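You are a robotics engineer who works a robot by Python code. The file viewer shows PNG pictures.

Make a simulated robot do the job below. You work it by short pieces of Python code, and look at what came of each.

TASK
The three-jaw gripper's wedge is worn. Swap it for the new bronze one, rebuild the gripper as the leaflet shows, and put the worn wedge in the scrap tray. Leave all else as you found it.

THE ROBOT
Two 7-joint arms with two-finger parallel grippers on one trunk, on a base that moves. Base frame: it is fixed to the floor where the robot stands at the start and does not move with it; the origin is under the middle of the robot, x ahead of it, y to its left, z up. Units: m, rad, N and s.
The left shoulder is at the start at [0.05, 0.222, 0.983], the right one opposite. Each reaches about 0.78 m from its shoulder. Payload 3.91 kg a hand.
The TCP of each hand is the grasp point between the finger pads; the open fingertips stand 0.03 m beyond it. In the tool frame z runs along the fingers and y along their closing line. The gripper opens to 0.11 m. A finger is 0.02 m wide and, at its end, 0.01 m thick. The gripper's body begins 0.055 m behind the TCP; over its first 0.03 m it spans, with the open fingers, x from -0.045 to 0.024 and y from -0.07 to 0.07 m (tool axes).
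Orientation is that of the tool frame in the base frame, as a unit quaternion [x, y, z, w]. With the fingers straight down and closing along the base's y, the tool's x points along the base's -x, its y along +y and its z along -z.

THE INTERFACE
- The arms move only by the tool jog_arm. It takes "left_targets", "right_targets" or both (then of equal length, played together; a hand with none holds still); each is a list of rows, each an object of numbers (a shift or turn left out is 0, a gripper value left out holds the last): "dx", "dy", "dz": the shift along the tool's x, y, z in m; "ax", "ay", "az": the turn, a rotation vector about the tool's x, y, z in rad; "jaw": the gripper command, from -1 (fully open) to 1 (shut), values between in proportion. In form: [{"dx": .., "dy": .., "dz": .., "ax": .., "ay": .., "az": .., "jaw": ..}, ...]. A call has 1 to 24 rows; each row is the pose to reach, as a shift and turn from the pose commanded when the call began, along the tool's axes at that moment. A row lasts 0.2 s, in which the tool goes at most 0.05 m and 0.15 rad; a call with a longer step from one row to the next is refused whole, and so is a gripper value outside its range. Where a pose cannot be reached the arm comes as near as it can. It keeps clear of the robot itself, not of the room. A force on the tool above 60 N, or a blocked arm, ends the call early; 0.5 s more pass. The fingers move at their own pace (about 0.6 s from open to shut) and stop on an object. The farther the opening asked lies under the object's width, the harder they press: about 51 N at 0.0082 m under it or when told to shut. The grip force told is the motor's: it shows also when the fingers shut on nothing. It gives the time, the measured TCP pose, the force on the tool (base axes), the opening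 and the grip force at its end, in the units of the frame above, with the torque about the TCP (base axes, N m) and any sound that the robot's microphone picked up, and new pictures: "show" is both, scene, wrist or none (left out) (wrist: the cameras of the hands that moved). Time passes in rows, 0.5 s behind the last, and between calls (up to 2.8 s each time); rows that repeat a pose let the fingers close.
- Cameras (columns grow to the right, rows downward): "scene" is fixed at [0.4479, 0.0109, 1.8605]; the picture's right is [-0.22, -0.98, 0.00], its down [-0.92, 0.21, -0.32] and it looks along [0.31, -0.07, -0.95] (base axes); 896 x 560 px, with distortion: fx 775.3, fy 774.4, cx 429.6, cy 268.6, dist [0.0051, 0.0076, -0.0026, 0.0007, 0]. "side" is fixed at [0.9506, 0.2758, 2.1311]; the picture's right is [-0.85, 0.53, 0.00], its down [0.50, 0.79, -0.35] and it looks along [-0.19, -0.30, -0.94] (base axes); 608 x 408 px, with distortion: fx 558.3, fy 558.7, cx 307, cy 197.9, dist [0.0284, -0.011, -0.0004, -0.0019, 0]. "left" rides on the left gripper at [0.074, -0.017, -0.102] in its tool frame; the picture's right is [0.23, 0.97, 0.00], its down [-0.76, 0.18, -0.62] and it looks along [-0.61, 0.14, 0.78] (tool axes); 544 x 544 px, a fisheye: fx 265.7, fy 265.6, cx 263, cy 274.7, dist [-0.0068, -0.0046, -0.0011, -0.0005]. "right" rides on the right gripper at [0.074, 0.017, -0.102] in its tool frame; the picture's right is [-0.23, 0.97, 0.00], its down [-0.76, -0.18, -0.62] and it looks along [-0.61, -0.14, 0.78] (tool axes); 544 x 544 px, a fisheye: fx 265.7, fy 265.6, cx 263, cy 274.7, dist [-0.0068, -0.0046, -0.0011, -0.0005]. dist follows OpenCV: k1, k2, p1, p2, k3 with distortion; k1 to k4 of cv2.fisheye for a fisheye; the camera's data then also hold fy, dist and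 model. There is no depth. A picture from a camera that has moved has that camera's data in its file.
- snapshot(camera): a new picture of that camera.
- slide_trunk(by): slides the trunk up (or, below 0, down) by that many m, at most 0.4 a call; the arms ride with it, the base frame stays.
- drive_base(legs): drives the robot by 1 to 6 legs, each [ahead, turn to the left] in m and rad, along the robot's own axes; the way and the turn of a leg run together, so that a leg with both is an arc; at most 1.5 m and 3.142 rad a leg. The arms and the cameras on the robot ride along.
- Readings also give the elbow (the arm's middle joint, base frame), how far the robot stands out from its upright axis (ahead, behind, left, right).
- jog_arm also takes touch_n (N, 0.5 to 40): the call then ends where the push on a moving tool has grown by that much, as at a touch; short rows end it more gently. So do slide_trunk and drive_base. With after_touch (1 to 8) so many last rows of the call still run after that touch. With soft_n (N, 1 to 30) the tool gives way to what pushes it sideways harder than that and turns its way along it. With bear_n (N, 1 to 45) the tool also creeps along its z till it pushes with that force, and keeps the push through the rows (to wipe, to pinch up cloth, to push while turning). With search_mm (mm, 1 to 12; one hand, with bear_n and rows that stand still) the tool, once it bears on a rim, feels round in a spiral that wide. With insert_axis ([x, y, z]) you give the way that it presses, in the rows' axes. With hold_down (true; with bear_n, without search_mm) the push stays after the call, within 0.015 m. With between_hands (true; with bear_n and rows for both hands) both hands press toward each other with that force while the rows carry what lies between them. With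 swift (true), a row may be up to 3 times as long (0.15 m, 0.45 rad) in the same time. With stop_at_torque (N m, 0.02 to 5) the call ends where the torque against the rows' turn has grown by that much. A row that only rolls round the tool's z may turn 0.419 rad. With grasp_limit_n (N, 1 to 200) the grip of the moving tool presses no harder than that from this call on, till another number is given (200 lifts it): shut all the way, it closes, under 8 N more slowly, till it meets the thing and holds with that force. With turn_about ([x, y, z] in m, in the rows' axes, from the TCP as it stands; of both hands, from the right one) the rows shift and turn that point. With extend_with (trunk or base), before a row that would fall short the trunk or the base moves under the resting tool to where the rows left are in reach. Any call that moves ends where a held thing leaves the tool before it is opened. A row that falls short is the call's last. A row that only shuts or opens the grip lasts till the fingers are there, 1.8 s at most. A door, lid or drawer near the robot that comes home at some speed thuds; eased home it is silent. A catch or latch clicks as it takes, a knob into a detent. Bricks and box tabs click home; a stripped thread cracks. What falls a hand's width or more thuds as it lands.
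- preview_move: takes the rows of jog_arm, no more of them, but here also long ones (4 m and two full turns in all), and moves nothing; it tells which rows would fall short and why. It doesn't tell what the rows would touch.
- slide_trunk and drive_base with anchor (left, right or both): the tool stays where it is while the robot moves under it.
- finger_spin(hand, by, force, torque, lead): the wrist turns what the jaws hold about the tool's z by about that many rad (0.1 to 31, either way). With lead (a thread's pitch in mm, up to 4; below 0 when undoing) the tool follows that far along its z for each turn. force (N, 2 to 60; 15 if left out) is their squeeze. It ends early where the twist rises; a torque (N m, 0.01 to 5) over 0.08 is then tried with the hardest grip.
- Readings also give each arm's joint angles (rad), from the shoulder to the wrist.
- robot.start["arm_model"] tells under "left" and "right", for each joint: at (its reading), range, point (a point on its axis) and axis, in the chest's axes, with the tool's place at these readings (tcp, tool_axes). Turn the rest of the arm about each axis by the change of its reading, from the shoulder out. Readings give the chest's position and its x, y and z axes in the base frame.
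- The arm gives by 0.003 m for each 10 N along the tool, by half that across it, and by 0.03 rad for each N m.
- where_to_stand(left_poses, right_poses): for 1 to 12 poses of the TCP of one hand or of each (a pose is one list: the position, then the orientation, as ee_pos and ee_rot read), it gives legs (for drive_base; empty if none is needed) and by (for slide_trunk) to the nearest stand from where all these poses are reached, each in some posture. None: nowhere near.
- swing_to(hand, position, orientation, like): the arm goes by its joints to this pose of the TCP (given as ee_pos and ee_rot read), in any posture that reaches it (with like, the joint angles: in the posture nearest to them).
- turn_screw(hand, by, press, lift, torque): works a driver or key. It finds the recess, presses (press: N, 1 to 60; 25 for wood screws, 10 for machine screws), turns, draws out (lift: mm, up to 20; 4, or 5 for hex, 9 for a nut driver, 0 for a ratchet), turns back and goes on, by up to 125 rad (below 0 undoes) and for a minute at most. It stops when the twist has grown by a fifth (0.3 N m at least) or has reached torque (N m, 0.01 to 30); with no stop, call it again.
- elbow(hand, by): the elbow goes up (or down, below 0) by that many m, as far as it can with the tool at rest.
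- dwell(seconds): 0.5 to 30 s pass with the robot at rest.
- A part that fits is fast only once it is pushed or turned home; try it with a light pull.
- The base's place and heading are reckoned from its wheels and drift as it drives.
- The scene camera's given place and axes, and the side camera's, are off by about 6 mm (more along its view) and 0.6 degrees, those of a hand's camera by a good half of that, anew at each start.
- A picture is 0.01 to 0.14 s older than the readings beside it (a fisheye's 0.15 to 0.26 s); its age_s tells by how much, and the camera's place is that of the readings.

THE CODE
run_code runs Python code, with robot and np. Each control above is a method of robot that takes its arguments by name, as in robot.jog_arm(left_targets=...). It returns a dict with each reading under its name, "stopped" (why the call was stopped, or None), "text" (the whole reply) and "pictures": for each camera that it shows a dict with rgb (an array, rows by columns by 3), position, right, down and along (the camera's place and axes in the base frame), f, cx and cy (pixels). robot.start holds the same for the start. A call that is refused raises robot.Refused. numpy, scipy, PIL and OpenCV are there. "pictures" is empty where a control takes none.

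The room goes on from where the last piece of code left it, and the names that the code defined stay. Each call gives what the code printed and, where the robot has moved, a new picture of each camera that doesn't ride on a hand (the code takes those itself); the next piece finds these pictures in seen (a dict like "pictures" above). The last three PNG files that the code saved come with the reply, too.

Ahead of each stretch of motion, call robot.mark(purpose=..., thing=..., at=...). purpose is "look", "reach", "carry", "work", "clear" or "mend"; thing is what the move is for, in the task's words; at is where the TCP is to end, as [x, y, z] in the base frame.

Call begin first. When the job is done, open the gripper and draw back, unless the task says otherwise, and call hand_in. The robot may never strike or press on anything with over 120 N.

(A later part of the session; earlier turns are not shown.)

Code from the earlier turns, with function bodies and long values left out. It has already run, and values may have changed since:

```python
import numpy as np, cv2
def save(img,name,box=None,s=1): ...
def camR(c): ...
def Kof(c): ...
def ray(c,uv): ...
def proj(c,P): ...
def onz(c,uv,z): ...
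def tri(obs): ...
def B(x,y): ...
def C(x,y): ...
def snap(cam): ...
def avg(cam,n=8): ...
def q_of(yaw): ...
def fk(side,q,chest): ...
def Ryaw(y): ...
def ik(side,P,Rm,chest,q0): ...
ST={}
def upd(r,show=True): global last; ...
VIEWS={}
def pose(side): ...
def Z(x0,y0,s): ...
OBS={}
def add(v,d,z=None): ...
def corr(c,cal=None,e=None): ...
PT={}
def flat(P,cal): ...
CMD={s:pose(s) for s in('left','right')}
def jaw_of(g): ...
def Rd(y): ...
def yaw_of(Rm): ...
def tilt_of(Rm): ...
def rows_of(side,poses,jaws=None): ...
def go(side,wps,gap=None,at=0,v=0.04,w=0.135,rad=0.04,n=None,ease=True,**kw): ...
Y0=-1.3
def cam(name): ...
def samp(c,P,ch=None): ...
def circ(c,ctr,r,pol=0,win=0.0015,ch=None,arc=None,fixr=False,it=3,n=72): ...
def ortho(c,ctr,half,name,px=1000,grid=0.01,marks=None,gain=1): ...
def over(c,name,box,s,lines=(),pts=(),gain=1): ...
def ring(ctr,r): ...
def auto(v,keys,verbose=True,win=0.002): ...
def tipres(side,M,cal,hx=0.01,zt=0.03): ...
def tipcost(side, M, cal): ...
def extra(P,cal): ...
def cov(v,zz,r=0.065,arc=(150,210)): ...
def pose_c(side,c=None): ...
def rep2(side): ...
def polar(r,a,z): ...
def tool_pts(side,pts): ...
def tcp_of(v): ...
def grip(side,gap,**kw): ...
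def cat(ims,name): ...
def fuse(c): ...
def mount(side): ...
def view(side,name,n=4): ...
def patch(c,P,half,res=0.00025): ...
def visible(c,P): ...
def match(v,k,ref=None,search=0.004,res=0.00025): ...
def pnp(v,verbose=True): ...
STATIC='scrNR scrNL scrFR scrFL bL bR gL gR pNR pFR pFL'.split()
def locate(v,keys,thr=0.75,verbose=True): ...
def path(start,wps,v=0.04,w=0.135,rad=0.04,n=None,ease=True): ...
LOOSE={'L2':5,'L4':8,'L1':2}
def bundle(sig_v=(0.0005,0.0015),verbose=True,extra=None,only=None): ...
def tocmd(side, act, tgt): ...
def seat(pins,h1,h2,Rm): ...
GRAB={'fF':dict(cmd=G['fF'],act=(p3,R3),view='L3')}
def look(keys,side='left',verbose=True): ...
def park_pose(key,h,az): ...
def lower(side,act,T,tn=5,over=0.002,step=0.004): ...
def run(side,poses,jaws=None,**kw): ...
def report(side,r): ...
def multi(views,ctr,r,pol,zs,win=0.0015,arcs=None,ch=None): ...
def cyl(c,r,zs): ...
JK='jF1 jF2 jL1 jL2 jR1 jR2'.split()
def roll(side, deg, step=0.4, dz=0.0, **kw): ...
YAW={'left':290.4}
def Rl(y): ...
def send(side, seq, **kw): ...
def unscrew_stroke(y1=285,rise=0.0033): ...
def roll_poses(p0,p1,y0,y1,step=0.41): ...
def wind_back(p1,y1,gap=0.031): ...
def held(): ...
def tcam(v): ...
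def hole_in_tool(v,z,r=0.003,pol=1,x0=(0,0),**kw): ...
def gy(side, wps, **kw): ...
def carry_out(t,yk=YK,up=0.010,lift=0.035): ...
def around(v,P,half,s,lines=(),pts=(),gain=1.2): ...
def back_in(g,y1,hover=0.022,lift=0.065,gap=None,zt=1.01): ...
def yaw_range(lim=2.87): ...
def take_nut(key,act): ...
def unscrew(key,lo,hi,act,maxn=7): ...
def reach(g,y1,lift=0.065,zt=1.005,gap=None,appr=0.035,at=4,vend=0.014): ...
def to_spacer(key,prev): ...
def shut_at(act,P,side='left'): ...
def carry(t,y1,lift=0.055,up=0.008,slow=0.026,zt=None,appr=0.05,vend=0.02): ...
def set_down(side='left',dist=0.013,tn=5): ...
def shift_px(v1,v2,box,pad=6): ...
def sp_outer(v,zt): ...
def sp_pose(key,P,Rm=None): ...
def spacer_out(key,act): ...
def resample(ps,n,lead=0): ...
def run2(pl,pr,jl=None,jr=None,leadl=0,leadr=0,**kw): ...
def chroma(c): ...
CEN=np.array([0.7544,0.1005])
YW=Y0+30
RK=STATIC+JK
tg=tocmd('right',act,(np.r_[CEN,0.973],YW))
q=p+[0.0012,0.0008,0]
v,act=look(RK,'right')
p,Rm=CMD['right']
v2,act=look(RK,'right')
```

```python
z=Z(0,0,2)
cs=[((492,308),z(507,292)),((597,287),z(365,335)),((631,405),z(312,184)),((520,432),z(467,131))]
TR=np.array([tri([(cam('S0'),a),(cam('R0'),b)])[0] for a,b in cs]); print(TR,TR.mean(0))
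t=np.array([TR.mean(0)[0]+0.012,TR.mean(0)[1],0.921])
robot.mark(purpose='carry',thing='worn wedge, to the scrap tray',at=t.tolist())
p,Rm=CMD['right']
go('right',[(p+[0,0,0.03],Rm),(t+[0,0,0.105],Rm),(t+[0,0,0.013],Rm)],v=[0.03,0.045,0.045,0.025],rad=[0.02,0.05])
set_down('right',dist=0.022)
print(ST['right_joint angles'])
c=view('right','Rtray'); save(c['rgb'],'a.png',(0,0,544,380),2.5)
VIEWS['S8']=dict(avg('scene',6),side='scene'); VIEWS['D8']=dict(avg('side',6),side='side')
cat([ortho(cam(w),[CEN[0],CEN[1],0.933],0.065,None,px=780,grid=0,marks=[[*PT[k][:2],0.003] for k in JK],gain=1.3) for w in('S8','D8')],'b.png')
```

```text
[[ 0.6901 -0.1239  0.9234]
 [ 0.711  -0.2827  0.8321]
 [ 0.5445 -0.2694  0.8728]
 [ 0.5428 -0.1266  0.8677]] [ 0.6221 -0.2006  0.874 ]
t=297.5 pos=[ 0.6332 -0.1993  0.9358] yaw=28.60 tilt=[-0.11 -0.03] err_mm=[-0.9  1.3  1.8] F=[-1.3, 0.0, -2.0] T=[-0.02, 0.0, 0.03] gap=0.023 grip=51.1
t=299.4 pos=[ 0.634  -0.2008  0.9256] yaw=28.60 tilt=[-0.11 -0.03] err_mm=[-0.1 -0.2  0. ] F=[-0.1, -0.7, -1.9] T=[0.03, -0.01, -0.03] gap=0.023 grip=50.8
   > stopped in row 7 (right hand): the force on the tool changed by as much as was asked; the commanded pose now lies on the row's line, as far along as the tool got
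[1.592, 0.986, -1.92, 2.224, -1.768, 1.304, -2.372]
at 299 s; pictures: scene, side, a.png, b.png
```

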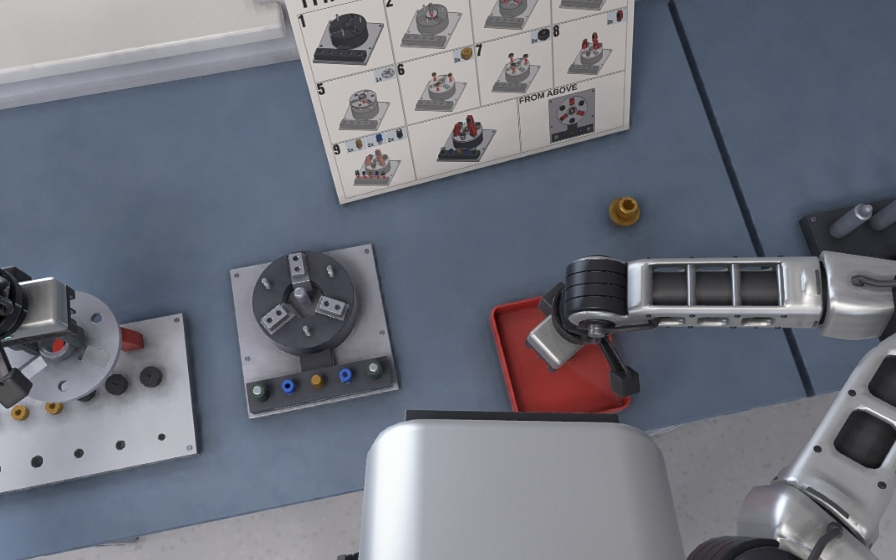

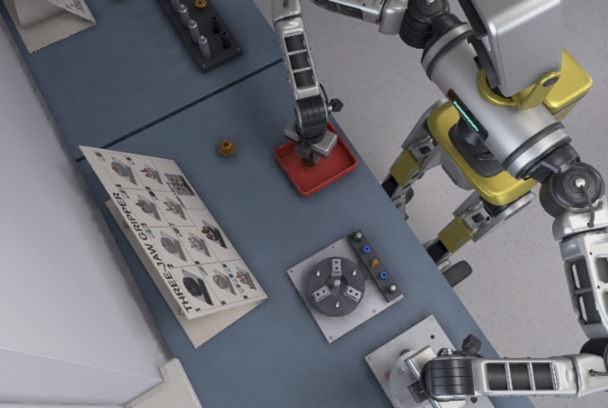

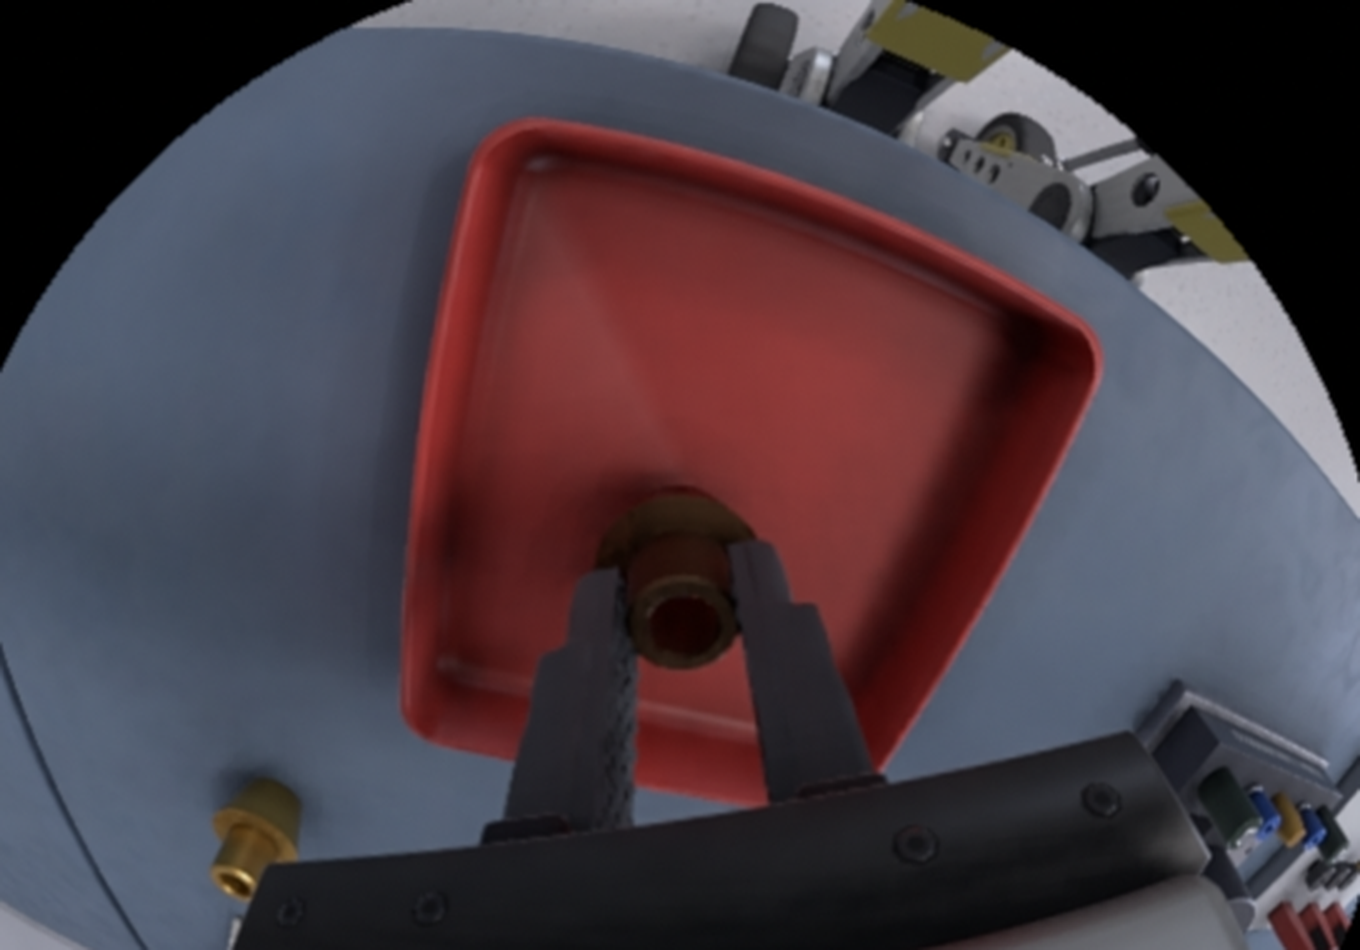

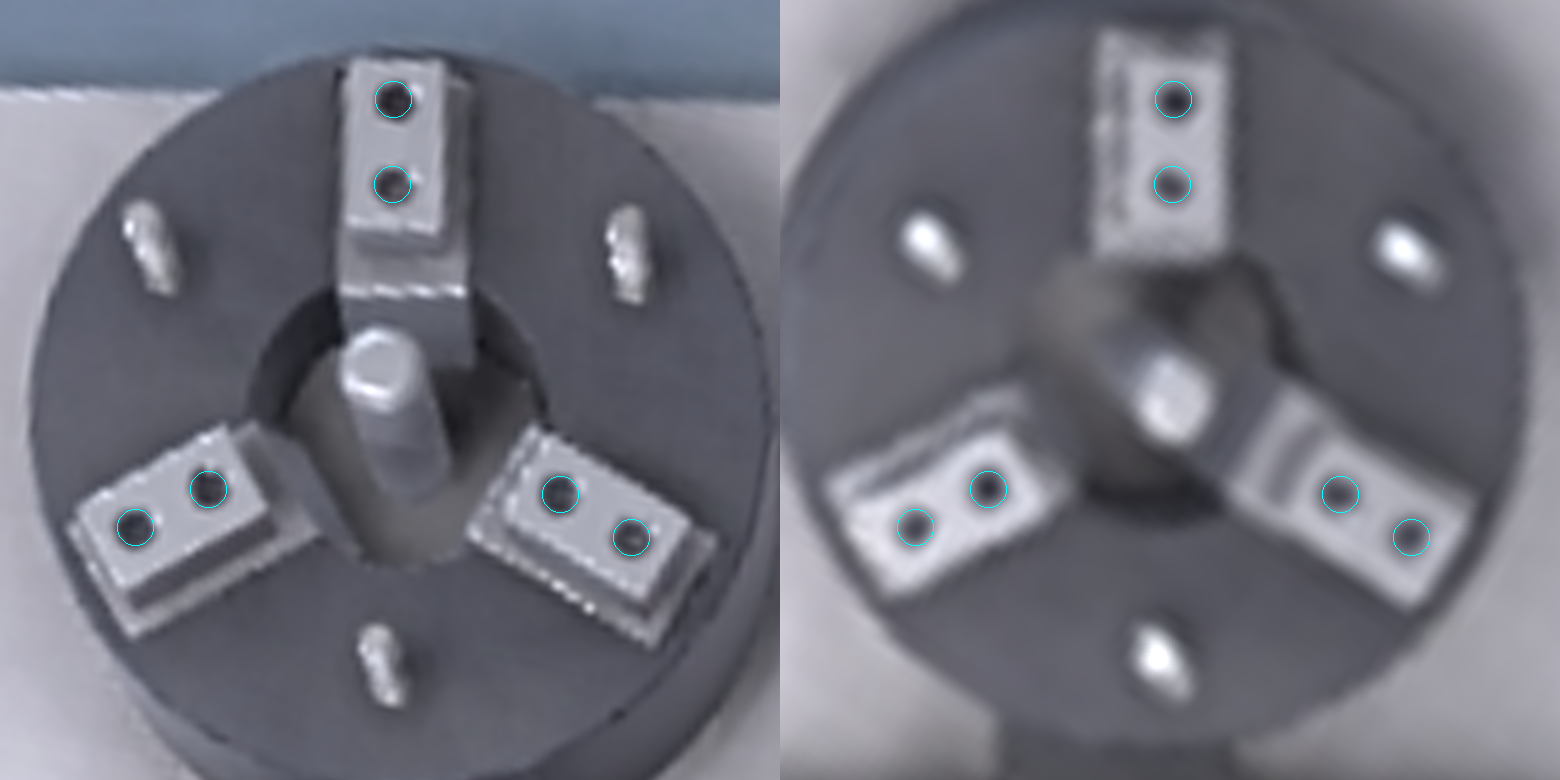

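```python
print(tri([(cam('S0'),OBS[('S0','wedge')]),(cam('D0'),OBS[('D0','wedge')]),(cam('R0'),OBS[('R0','wedge')]),(cam('Rtray'),Z(0,0,2.5)(234,881))]))
robot.mark(purpose='clear',thing='worn wedge',at=(CMD['right'][0]+[0,0,0.05]).tolist())
grip('right',0.038)
W=np.array([0.7930,-0.3330])
p,Rm=CMD['right']
robot.mark(purpose='reach',thing='new bronze wedge',at=[W[0],W[1],0.921])
go('right',[(p+[0,0,0.065],YW),(np.r_[W,0.995],YW),(np.r_[W,0.945],YW)],v=[0.03,0.045,0.04,0.018],rad=0.03)
c=view('right','Rw1'); act=tcp_of('Rw1'); print(act[0])
for zz in (0.903,0.905,0.907): print(zz,[np.round(np.r_[x[0][:2],x[1]]*1000,1).tolist() for w in('Rw1','S0','D0','R0') for x in [circ(cam(w),np.r_[W,zz],0.0078,1,win=0.002)]])
over(cam('Rw1'),'a.png',(190,140,350,300),6,lines=cyl(W,0.0117,(0.905,0.884))+cyl(W,0.0205,(0.884,)),gain=1.2)
```

```text
(array([ 0.792 , -0.333 ,  0.9041]), [array([0.2, 0.1]), array([ 0. , -0.1]), array([-0.3,  0.3]), array([ 1., -0.])])
t=300.0 pos=[ 0.6344 -0.2006  0.9258] yaw=28.60 tilt=[-0.11 -0.03] err_mm=[0.3 0.  0.2] F=[0.4, 0.0, 0.7] T=[-0.02, 0.0, 0.01] gap=0.0382 grip=0.0
t=302.0 pos=[ 0.7673 -0.3129  0.9952] yaw=28.60 tilt=[0. 0.] err_mm=[-25.7  20.1  50.2] F=[0.0, -0.9, -0.6] T=[-0.01, 0.01, -0.02] gap=0.0382 grip=0.1
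   > right hand out of reach, approached as far as the arm can: row 7 (row 7: joint 7 at its end (1 is at the shoulder); short by 0.029 m and 0.0 rad)
[ 0.7669 -0.3131  0.9944]
0.903 [[795.1, -334.0, 7.5], [793.1, -334.0, 7.3], [792.7, -333.6, 7.1], [793.5, -334.8, 6.6]]
0.905 [[794.1, -334.0, 7.5], [792.4, -333.3, 7.3], [792.9, -332.7, 7.1], [792.7, -333.8, 6.6]]
0.907 [[793.0, -334.1, 7.4], [791.6, -332.5, 7.3], [793.2, -331.7, 7.1], [791.9, -332.7, 6.5]]
at 302 s; pictures: scene, side, a.png
```

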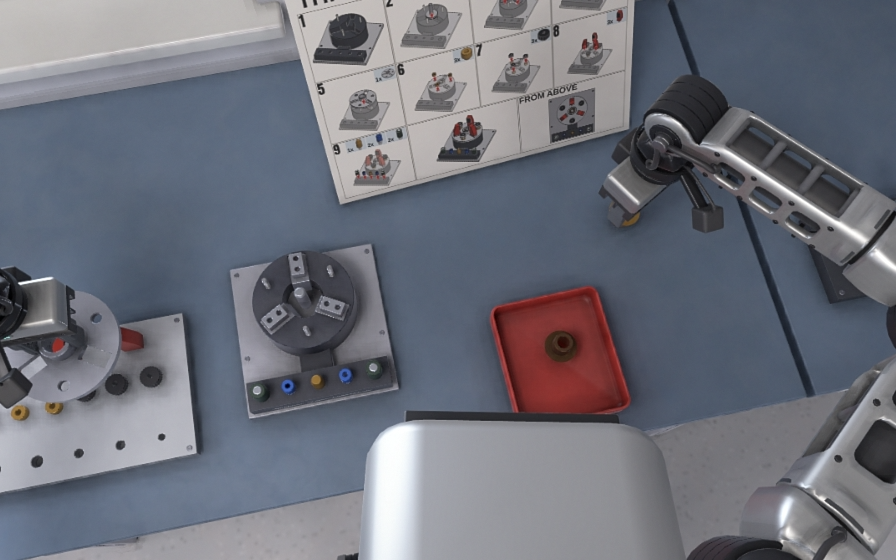

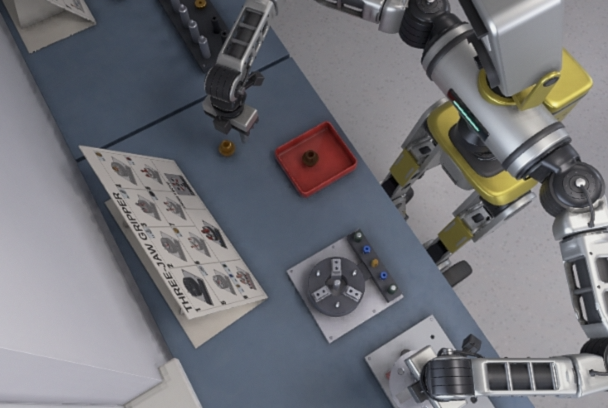

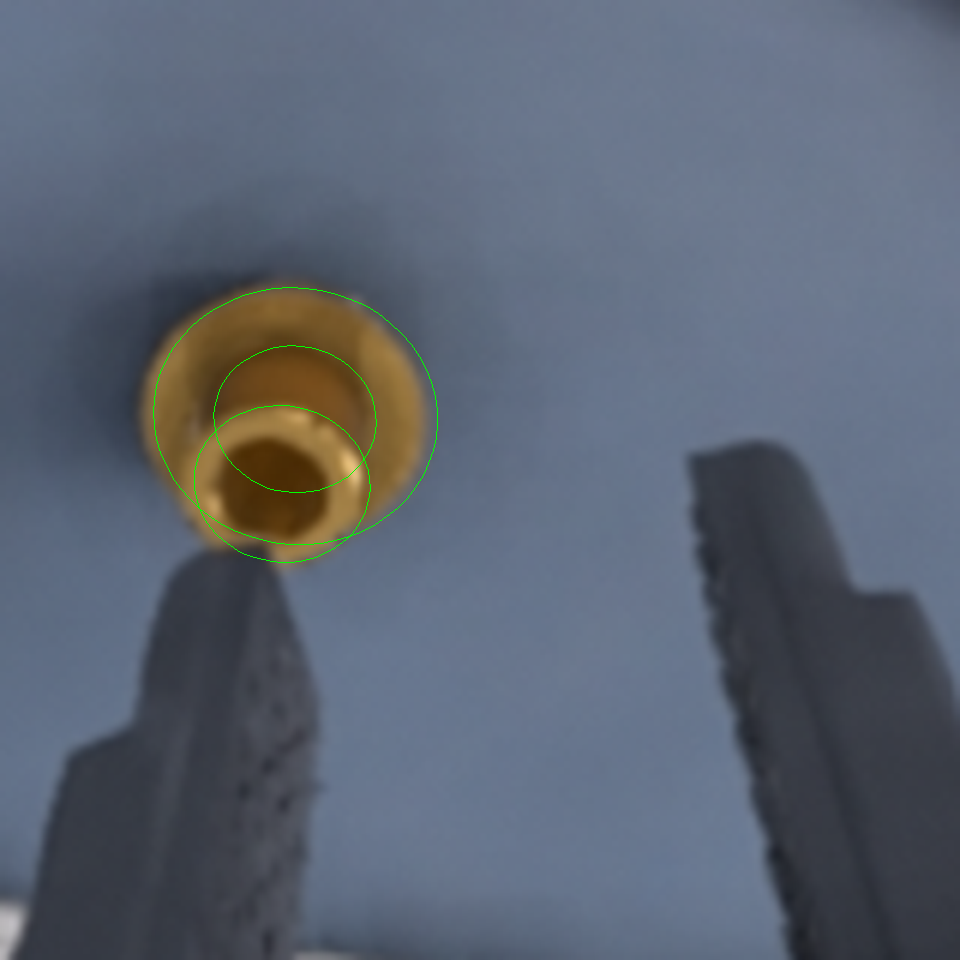

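```python
print(ST['right_joint angles'])
CMD['right']=(act[0],Rd(YW))
W=np.array([0.7935,-0.3338])
ps=path(CMD['right'],[(np.r_[W,0.975],0),(np.r_[W,0.945],-5)],v=[0.03,0.03,0.015],w=0.14,rad=0.02)
print(robot.preview_move(right_targets=rows_of('right',ps))['text'])
run('right',ps); YAW['right']=-5
c=view('right','Rw2'); act=tcp_of('Rw2'); print(act[0],ST['right_joint angles'])
for zz in (0.903,0.905,0.907): print(zz,[np.round(np.r_[x[0][:2],x[1]]*1000,1).tolist() for w in('Rw2','Rw1') for x in [circ(cam(w),np.r_[W,zz],0.0076,1,win=0.002)]])
over(cam('Rw2'),'a.png',(190,140,350,300),6,lines=cyl(W,0.0117,(0.905,0.884))+cyl(W,0.0205,(0.884,)),gain=1.2)
```

```text
[1.607, 1.026, -1.67, 1.651, -1.555, 1.503, -3.012]
every row is in reach
t=303.8 pos=[ 0.7935 -0.3331  0.9444] yaw=-5.16 tilt=[-0.12 -0.11] err_mm=[ 0.   0.7 -0.6] F=[0.0, 0.5, 0.1] T=[0.02, 0.0, 0.01] gap=0.0382 grip=0.0
[ 0.7935 -0.3323  0.9435] [1.497, 0.967, -1.681, 1.471, -1.595, 1.4, -2.536]
0.903 [[794.6, -334.2, 7.4], [795.1, -334.0, 7.5]]
0.905 [[793.6, -333.9, 7.3], [794.1, -334.0, 7.5]]
0.907 [[792.5, -333.6, 7.2], [793.0, -334.1, 7.4]]
at 304 s; pictures: scene, side, a.png
```

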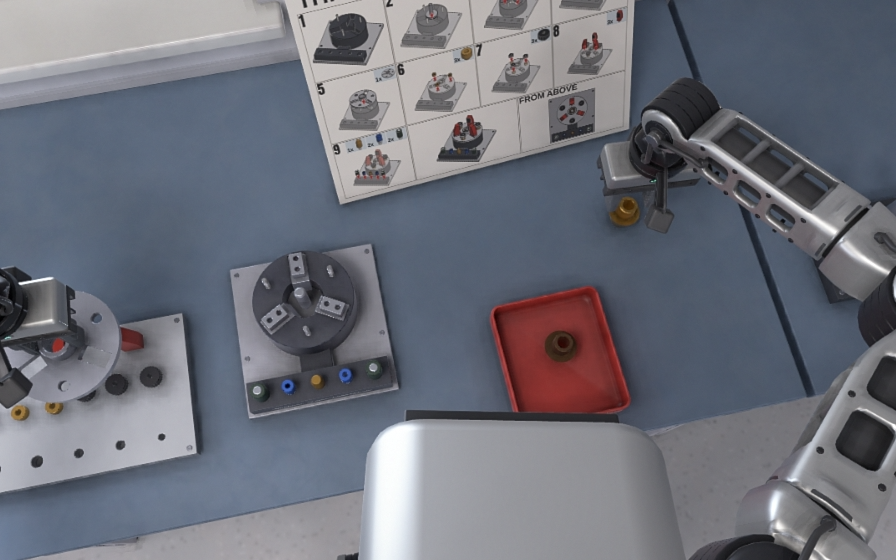

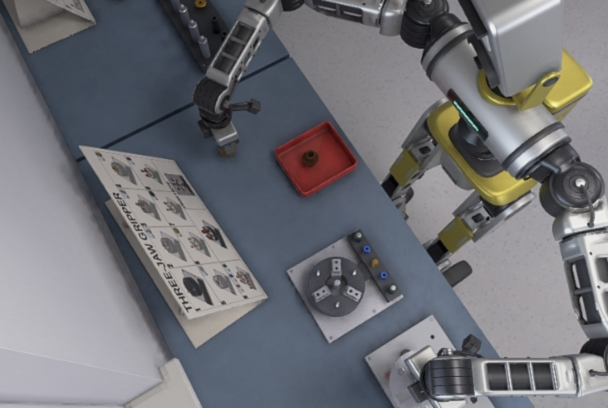

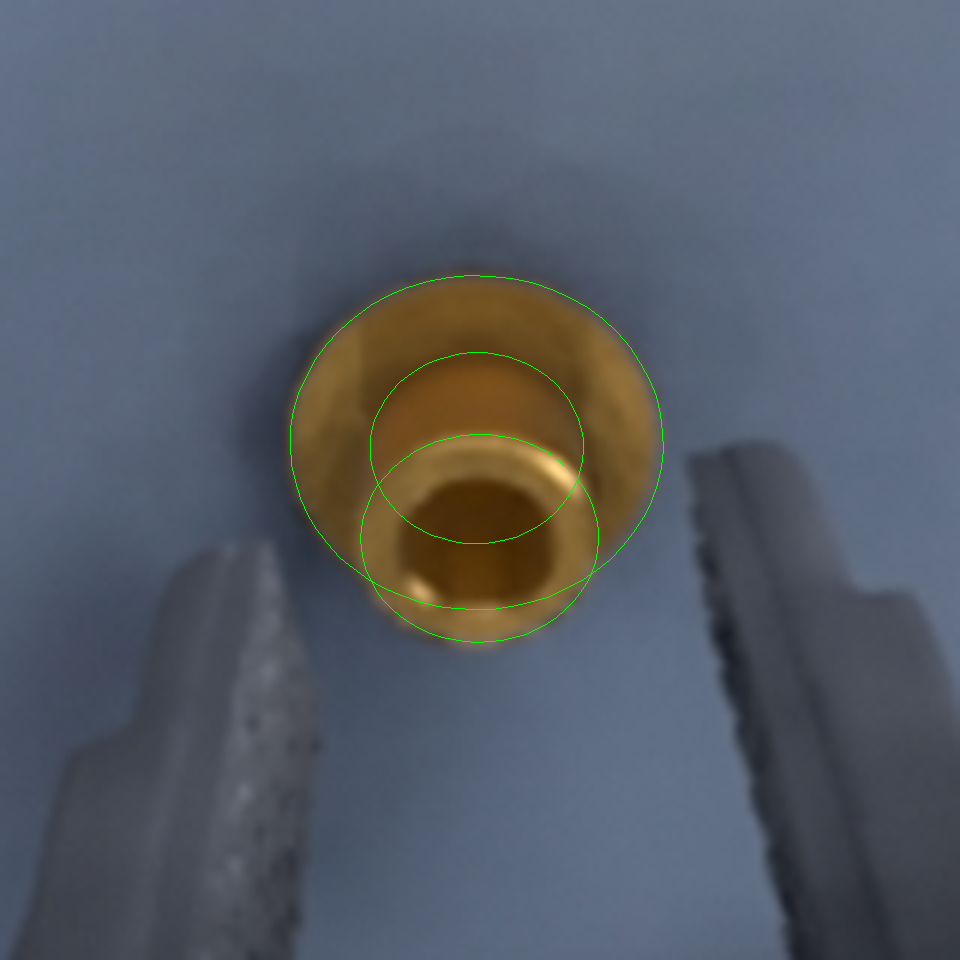

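```python
tg=tocmd('right',act,([0.7936,-0.3337,0.9207],-5))
go('right',[(tg[0],-5)],v=0.014,gap=0.032)
c=view('right','Rw3',2); act=tcp_of('Rw3')
o=circ(tcam('Rw3'),[0,0,act[0][2]-0.905],0.0075,1,win=0.002); print(act[0],o)
grip('right',0.0)
c=view('right','Rw4'); act=tcp_of('Rw4'); print(act[0])
for w in ('Rw4','R56','R55'): print(w,[np.round(np.r_[x[0],x[1]]*1000,2).tolist() for x in [circ(tcam(w),[0,0,0.0152],0.0075,1 if w!='R55' else -1,win=0.0015),circ(chroma(tcam(w)),[0,0,0.0362],0.0205,-1,win=0.002,arc=(-40,40),fixr=True)]])
cat([over(tcam(w),None,(220,170,320,290),7,gain=1.3,lines=[ring([0,0,0.0152],0.0117),ring([0,0,0.0362],0.0205)]) for w in ('R56','Rw4')],'a.png')
```

```text
t=305.1 pos=[ 0.795  -0.333   0.9217] yaw=-5.04 tilt=[-0.01 -0.11] err_mm=[ 1.4  2.2 -0.5] F=[1.5, 0.0, -0.6] T=[0.02, 0.01, -0.03] gap=0.0321 grip=0.0
[ 0.7941 -0.3332  0.9215] (array([-0.0002, -0.0015,  0.0165]), np.float64(0.007827022558078014), np.float64(0.09926426850449144))
t=305.7 pos=[ 0.795  -0.3333  0.9218] yaw=-5.27 tilt=[-0.12 -0.11] err_mm=[ 1.4  1.9 -0.4] F=[0.3, -0.4, 0.5] T=[0.01, -0.01, 0.02] gap=0.0232 grip=50.9
[ 0.7941 -0.3334  0.9216]
Rw4 [[0.52, 0.18, 15.2, 7.79], [0.72, -0.11, 36.2, 20.5]]
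R56 [[-0.26, 0.02, 15.2, 7.54], [0.22, -0.04, 36.2, 20.5]]
R55 [[-1.26, -0.64, 15.2, 7.16], [0.4, 0.45, 36.2, 20.5]]
at 306 s; pictures: scene, side, a.png
```

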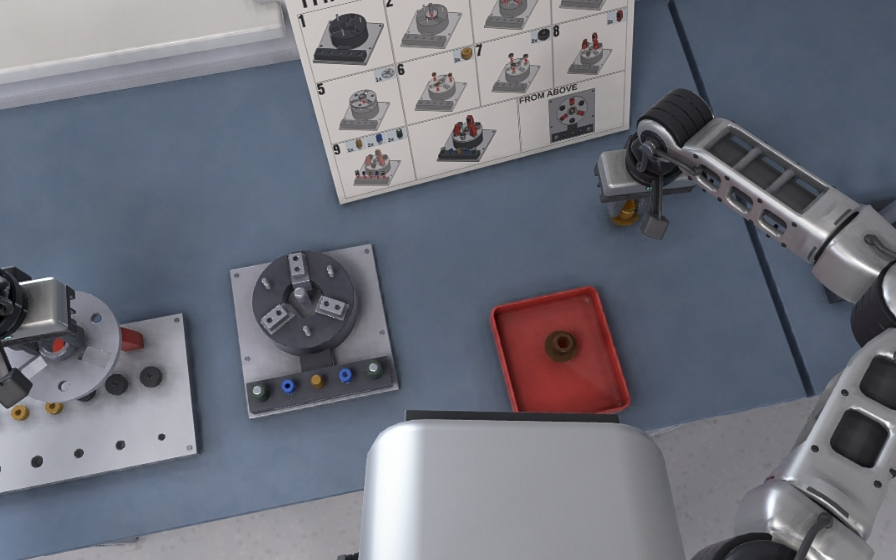

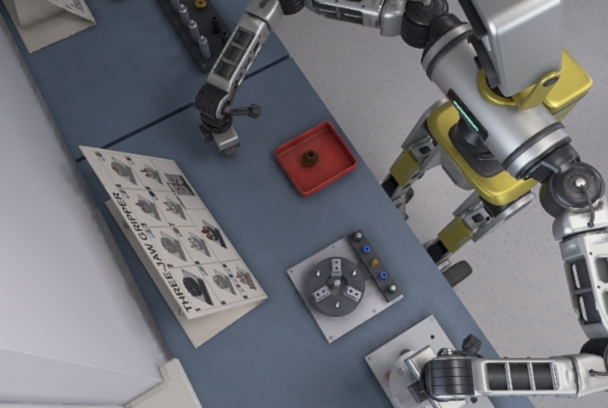

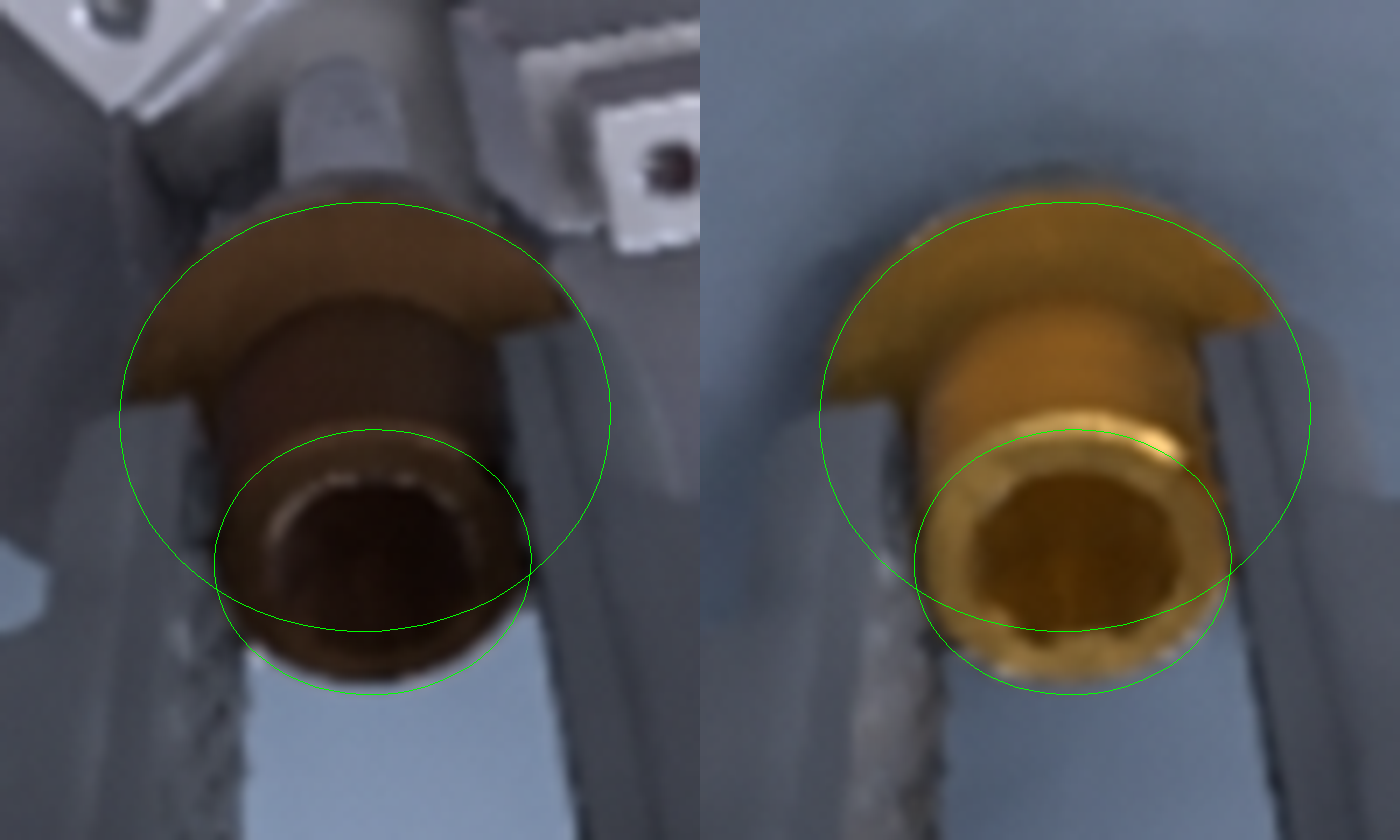

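```python
ga=tcp_of(GRAB['worn']['view']); print(ga[0])
for w in ('R52','R53','R54','R55','S8','L49','L36'): print(w,np.round(circ(cam(w),np.r_[CEN,0.943],0.007,-1,win=0.0012)[0]*1000,1))
TW=(np.array([0.7541,0.1006,0.9581]),Rd(YW))
robot.mark(purpose='carry',thing='new bronze wedge, onto the piston rod',at=TW[0].tolist())
p,Rm=CMD['right']
ps=path(CMD['right'],[(p+[0,0,0.10],-3),(np.r_[TW[0][:2]-[0,0.15],1.06],YW-8),(np.r_[TW[0][:2],1.06],YW),(np.r_[TW[0][:2],1.016],YW)],v=[0.025,0.045,0.045,0.035,0.015],rad=[0.05,0.05,0.022])
print(len(ps),robot.preview_move(right_targets=rows_of('right',ps))['text'])
run('right',ps); YAW['right']=YW
v,act=look(RK,'right'); print('offset',TW[0]-act[0],'R56 was',tcp_of('R56')[0])
cat([over(cam(w),None,(170,120,370,320),4,gain=1.3,pts=[PT[k] for k in JK+['rod']]) for w in ('R56',v)],'a.png')
```

```text
[0.7539 0.1009 0.9567]
R52 [754.5 100.6 943. ]
R53 [754.5 100.7 943. ]
R54 [754.4 100.8 943. ]
R55 [754.4 100.7 943. ]
S8 [754.3 100.8 943. ]
L49 [754.6 100.3 943. ]
L36 [754.1 100.6 943. ]
18 every row is in reach
t=309.6 pos=[0.7558 0.1027 1.0144] yaw=28.49 tilt=[-0.06  0.22] err_mm=[ 1.7  2.1 -1.6] F=[0.5, -0.6, -2.2] T=[-0.01, -0.03, 0.01] gap=0.0232 grip=50.6
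R57 pnp {'scrNR': 0.4, 'scrNL': 0.2, 'scrFR': 0.2, 'bL': 0.1, 'bR': 0.2, 'gL': 0.2, 'gR': 0.2, 'pNR': 0.7, 'pFR': 0.4, 'jL1': 0.4, 'jL2': 0.1, 'jR1': 0.5, 'jR2': 0.6} e [-1.1 -0.7 -1.4  0.4 -0.1  1.5]
  tcp [0.7543 0.1013 1.0146] yaw 28.48 tilt [-0.01  0.29]
offset [-0.0002 -0.0007 -0.0565] R56 was [0.7541 0.1011 1.0122]
at 310 s; pictures: scene, side, a.png
```

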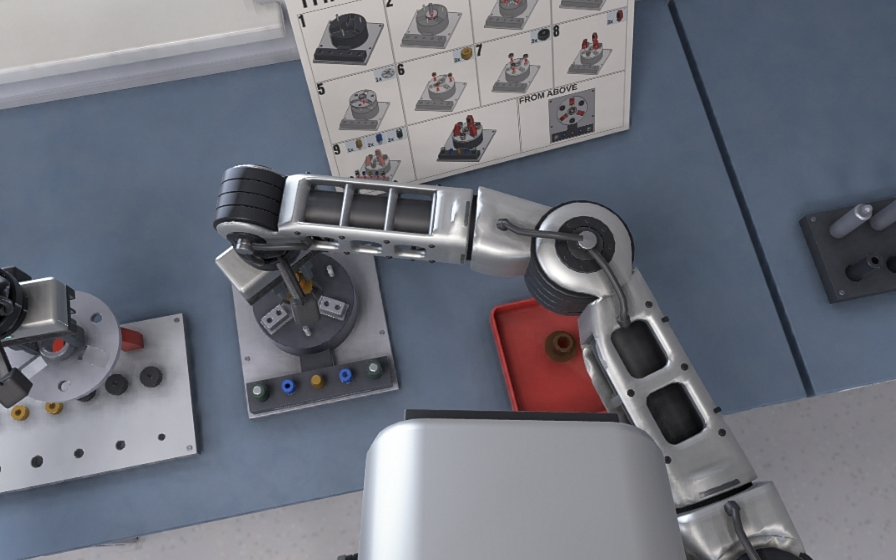

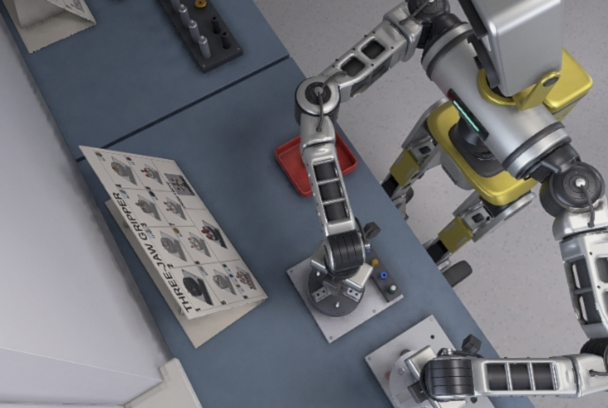

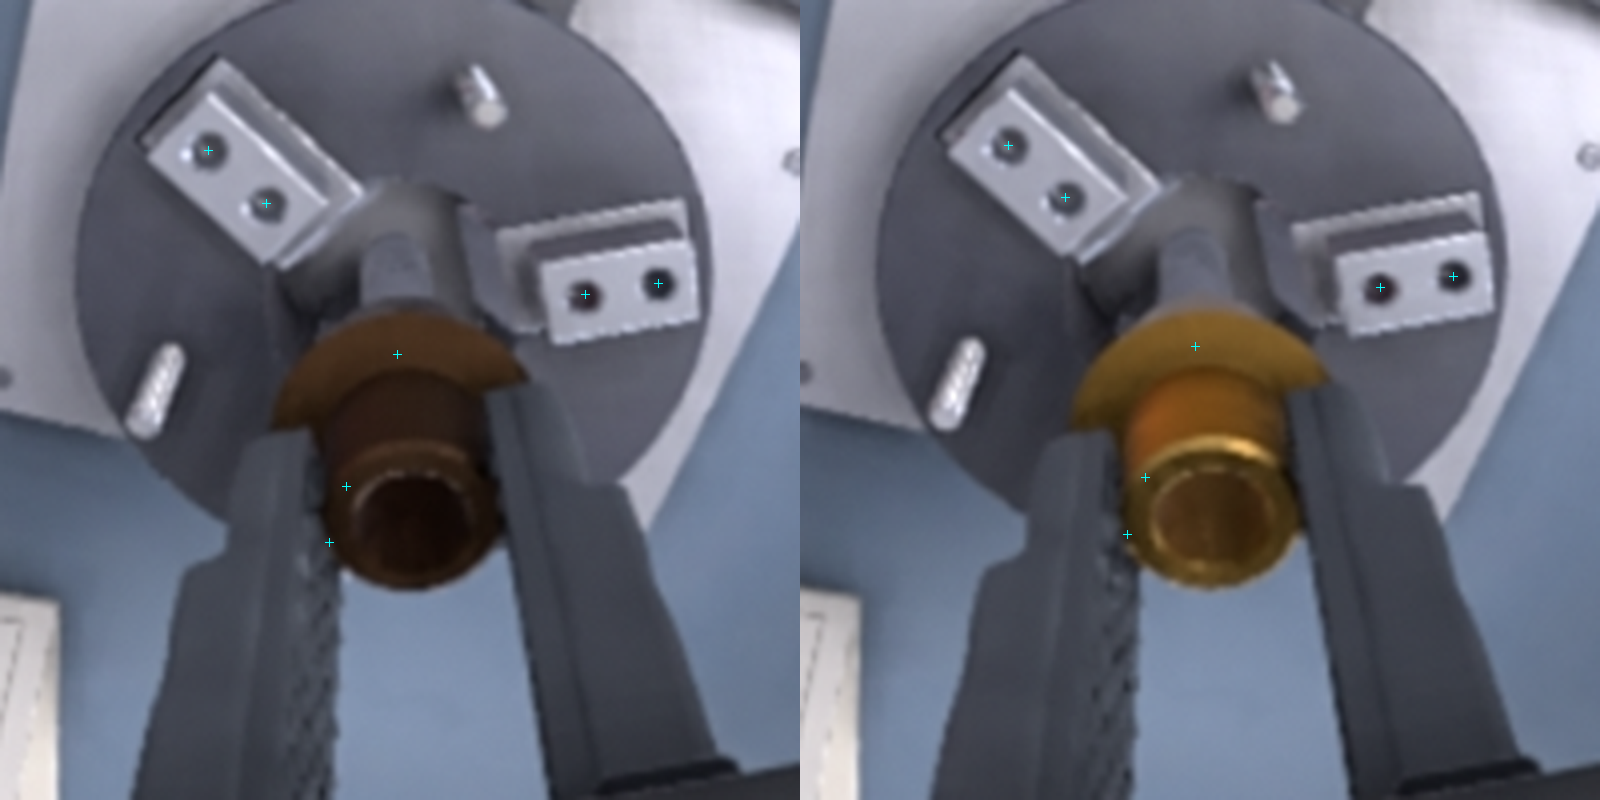

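```python
TW=(np.array([0.7543,0.1007,0.9581]),Rd(YW))
lower('right',act,TW,tn=8,over=0.004,step=0.0045)
v,act=look(RK,'right'); print('to seat',TW[0]-act[0])
cat([over(cam(w),None,(170,120,370,320),4,gain=1.3,pts=[PT[k] for k in JK+['rod']]) for w in ('R55',v)],'a.png')
```

```text
t=313.0 pos=[0.7547 0.1031 0.9574] yaw=28.38 tilt=[-0.17 -0.28] err_mm=[0.6 3.1 1.9] F=[0.0, -1.0, 4.9] T=[-0.02, 0.06, 0.01] gap=0.0232 grip=50.4
R58 pnp {'scrNR': 0.2, 'scrNL': 0.4, 'scrFR': 0.4, 'bL': 0.1, 'bR': 0.2, 'gL': 0.2, 'gR': 0.3, 'pNR': 0.9, 'pFR': 0.1, 'jL1': 0.3, 'jL2': 0.3, 'jR1': 0.6, 'jR2': 0.4} e [-1.  -1.1 -0.7 -0.4  0.6  0.5]
  tcp [0.7541 0.1011 0.9571] yaw 28.47 tilt [-0.08 -0.19]
to seat [ 0.0002 -0.0004  0.001 ]
at 313 s; pictures: scene, side, a.png
```

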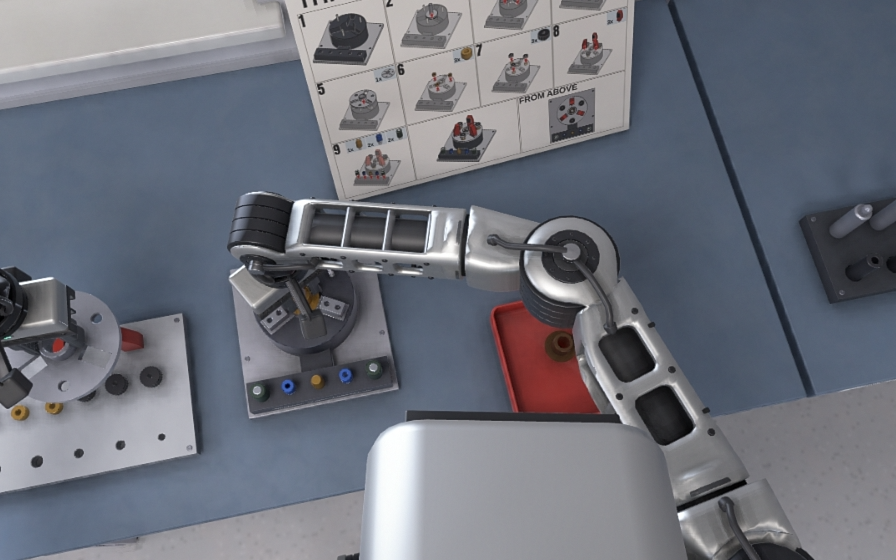

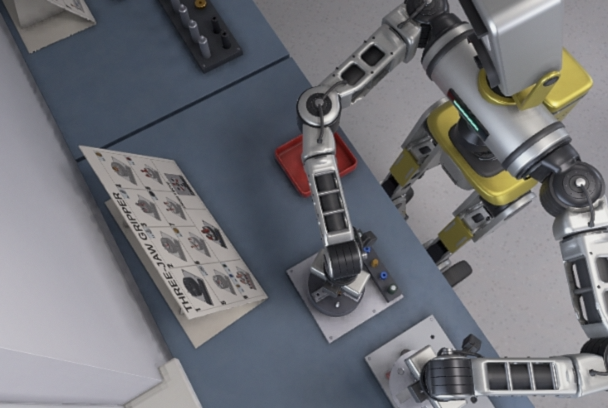

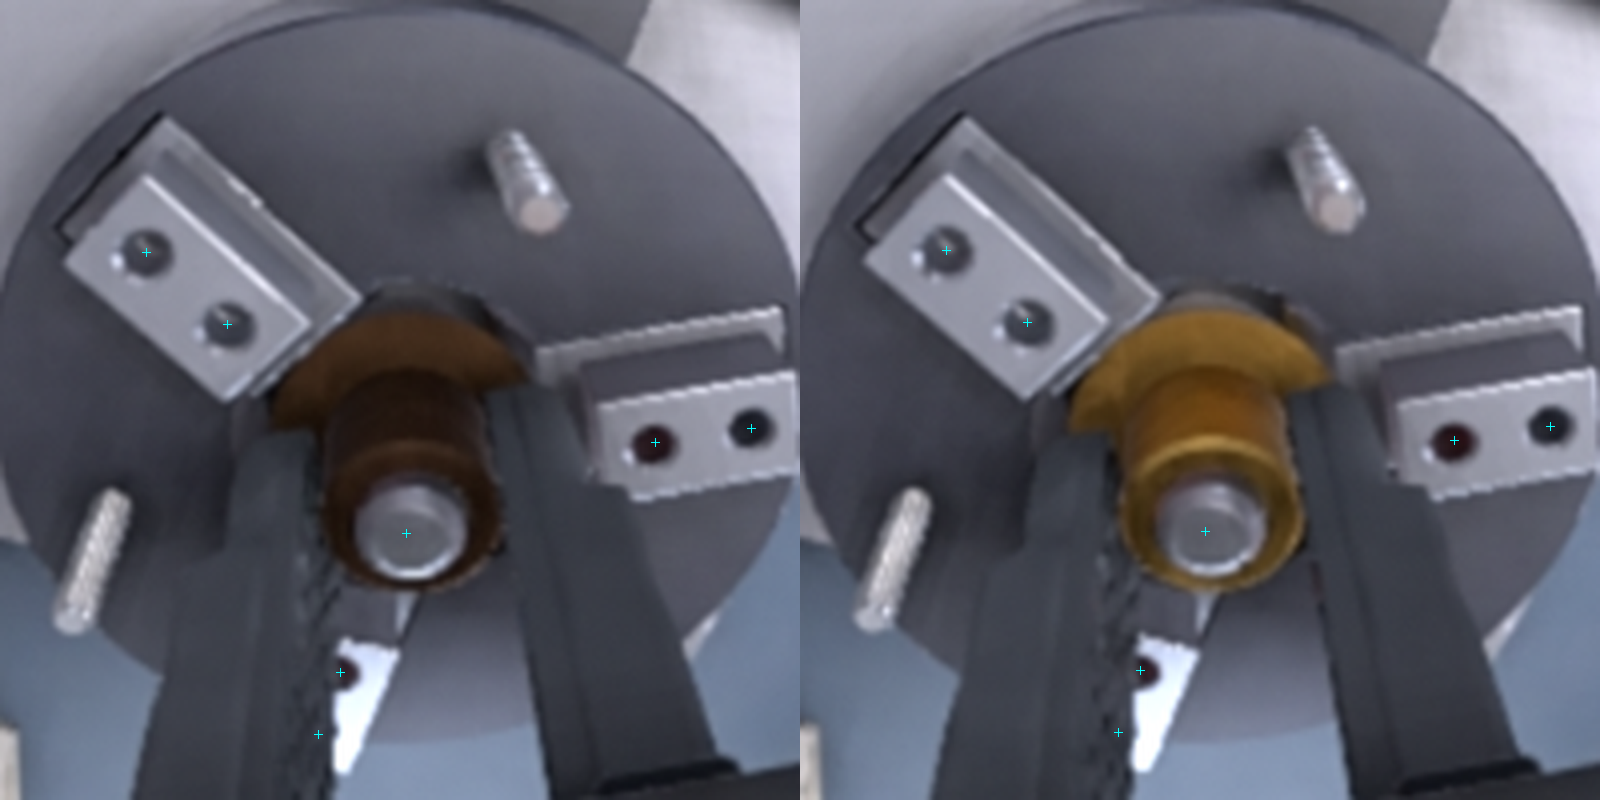

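```python
robot.mark(purpose='clear',thing='new bronze wedge',at=[0.68,-0.19,1.14])
grip('right',0.0295)
p,Rm=CMD['right']
pr=path(CMD['right'],[(p+[0,0,0.025],Rm),(p+[0,0,0.085],Rm),([0.68,-0.19,1.14],20)],v=[0.012,0.03,0.045,0.045],rad=[0.004,0.035])
gc=tcp_of(GRAB['cover']['view']); print(gc[0],yaw_of(gc[1]),tilt_of(gc[1]))
pl=path(CMD['left'],[(gc[0]+[0,0,0.078],gc[1]),(gc[0]+[0,0,0.038],gc[1])],v=[0.04,0.035,0.014],rad=0.022)
print(len(pr),len(pl))
robot.mark(purpose='carry',thing='cover, back onto the gripper',at=gc[0].tolist())
run2(pl,pr,jr=(0.11,7),leadl=6); YAW['right']=20
v,act=look(STATIC+['h1','h2']); print('offset',gc[0]-act[0],'L51 was',tcp_of('L51')[0])
cat([over(cam(w),None,(130,80,390,320),3,gain=1.3) for w in ('L51',v)],'a.png')
c=view('right','Rrest'); save(c['rgb'],'b.png',(0,0,544,380),2.5)
```

```text
t=314.0 pos=[0.755  0.1014 0.9582] yaw=28.60 tilt=[-0.17 -0.28] err_mm=[0.9 1.4 2.7] F=[-0.1, 0.4, 0.5] T=[-0.03, 0.04, 0.01] gap=0.0292 grip=0.0
[0.7557 0.1004 0.9657] -1.2553372204941229 [0.199  0.0415]
13 12
t=317.7 pos=[0.7534 0.1011 1.002 ] yaw=-1.38 tilt=[0.12 0.11] err_mm=[-2.3  0.7 -1.7] F=[0.2, 0.0, -2.5] T=[0.01, 0.03, 0.01] gap=0.0354 grip=51.3
t=317.7 pos=[ 0.6776 -0.1884  1.1417] yaw=20.04 tilt=[ 0.27 -0.19] err_mm=[-2.4  1.6  1.7] F=[0.2, -0.3, -0.1] T=[-0.02, 0.02, -0.02] gap=0.1098 grip=0.1
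L59 pnp {'scrNR': 0.3, 'scrNL': 0.2, 'bL': 0.1, 'bR': 0.2, 'gL': 0.0, 'gR': 0.2, 'pNR': 0.2, 'pFR': 0.1, 'h1': 0.1, 'h2': 0.1} e [-0.7  0.6 -1.8 -0.3 -0.  -0.6]
  tcp [0.7532 0.0999 1.0041] yaw -1.26 tilt [0.15 0.04]
offset [ 0.0025  0.0004 -0.0383] L51 was [0.7567 0.1023 0.9996]
at 318 s; pictures: scene, side, a.png, b.png
```

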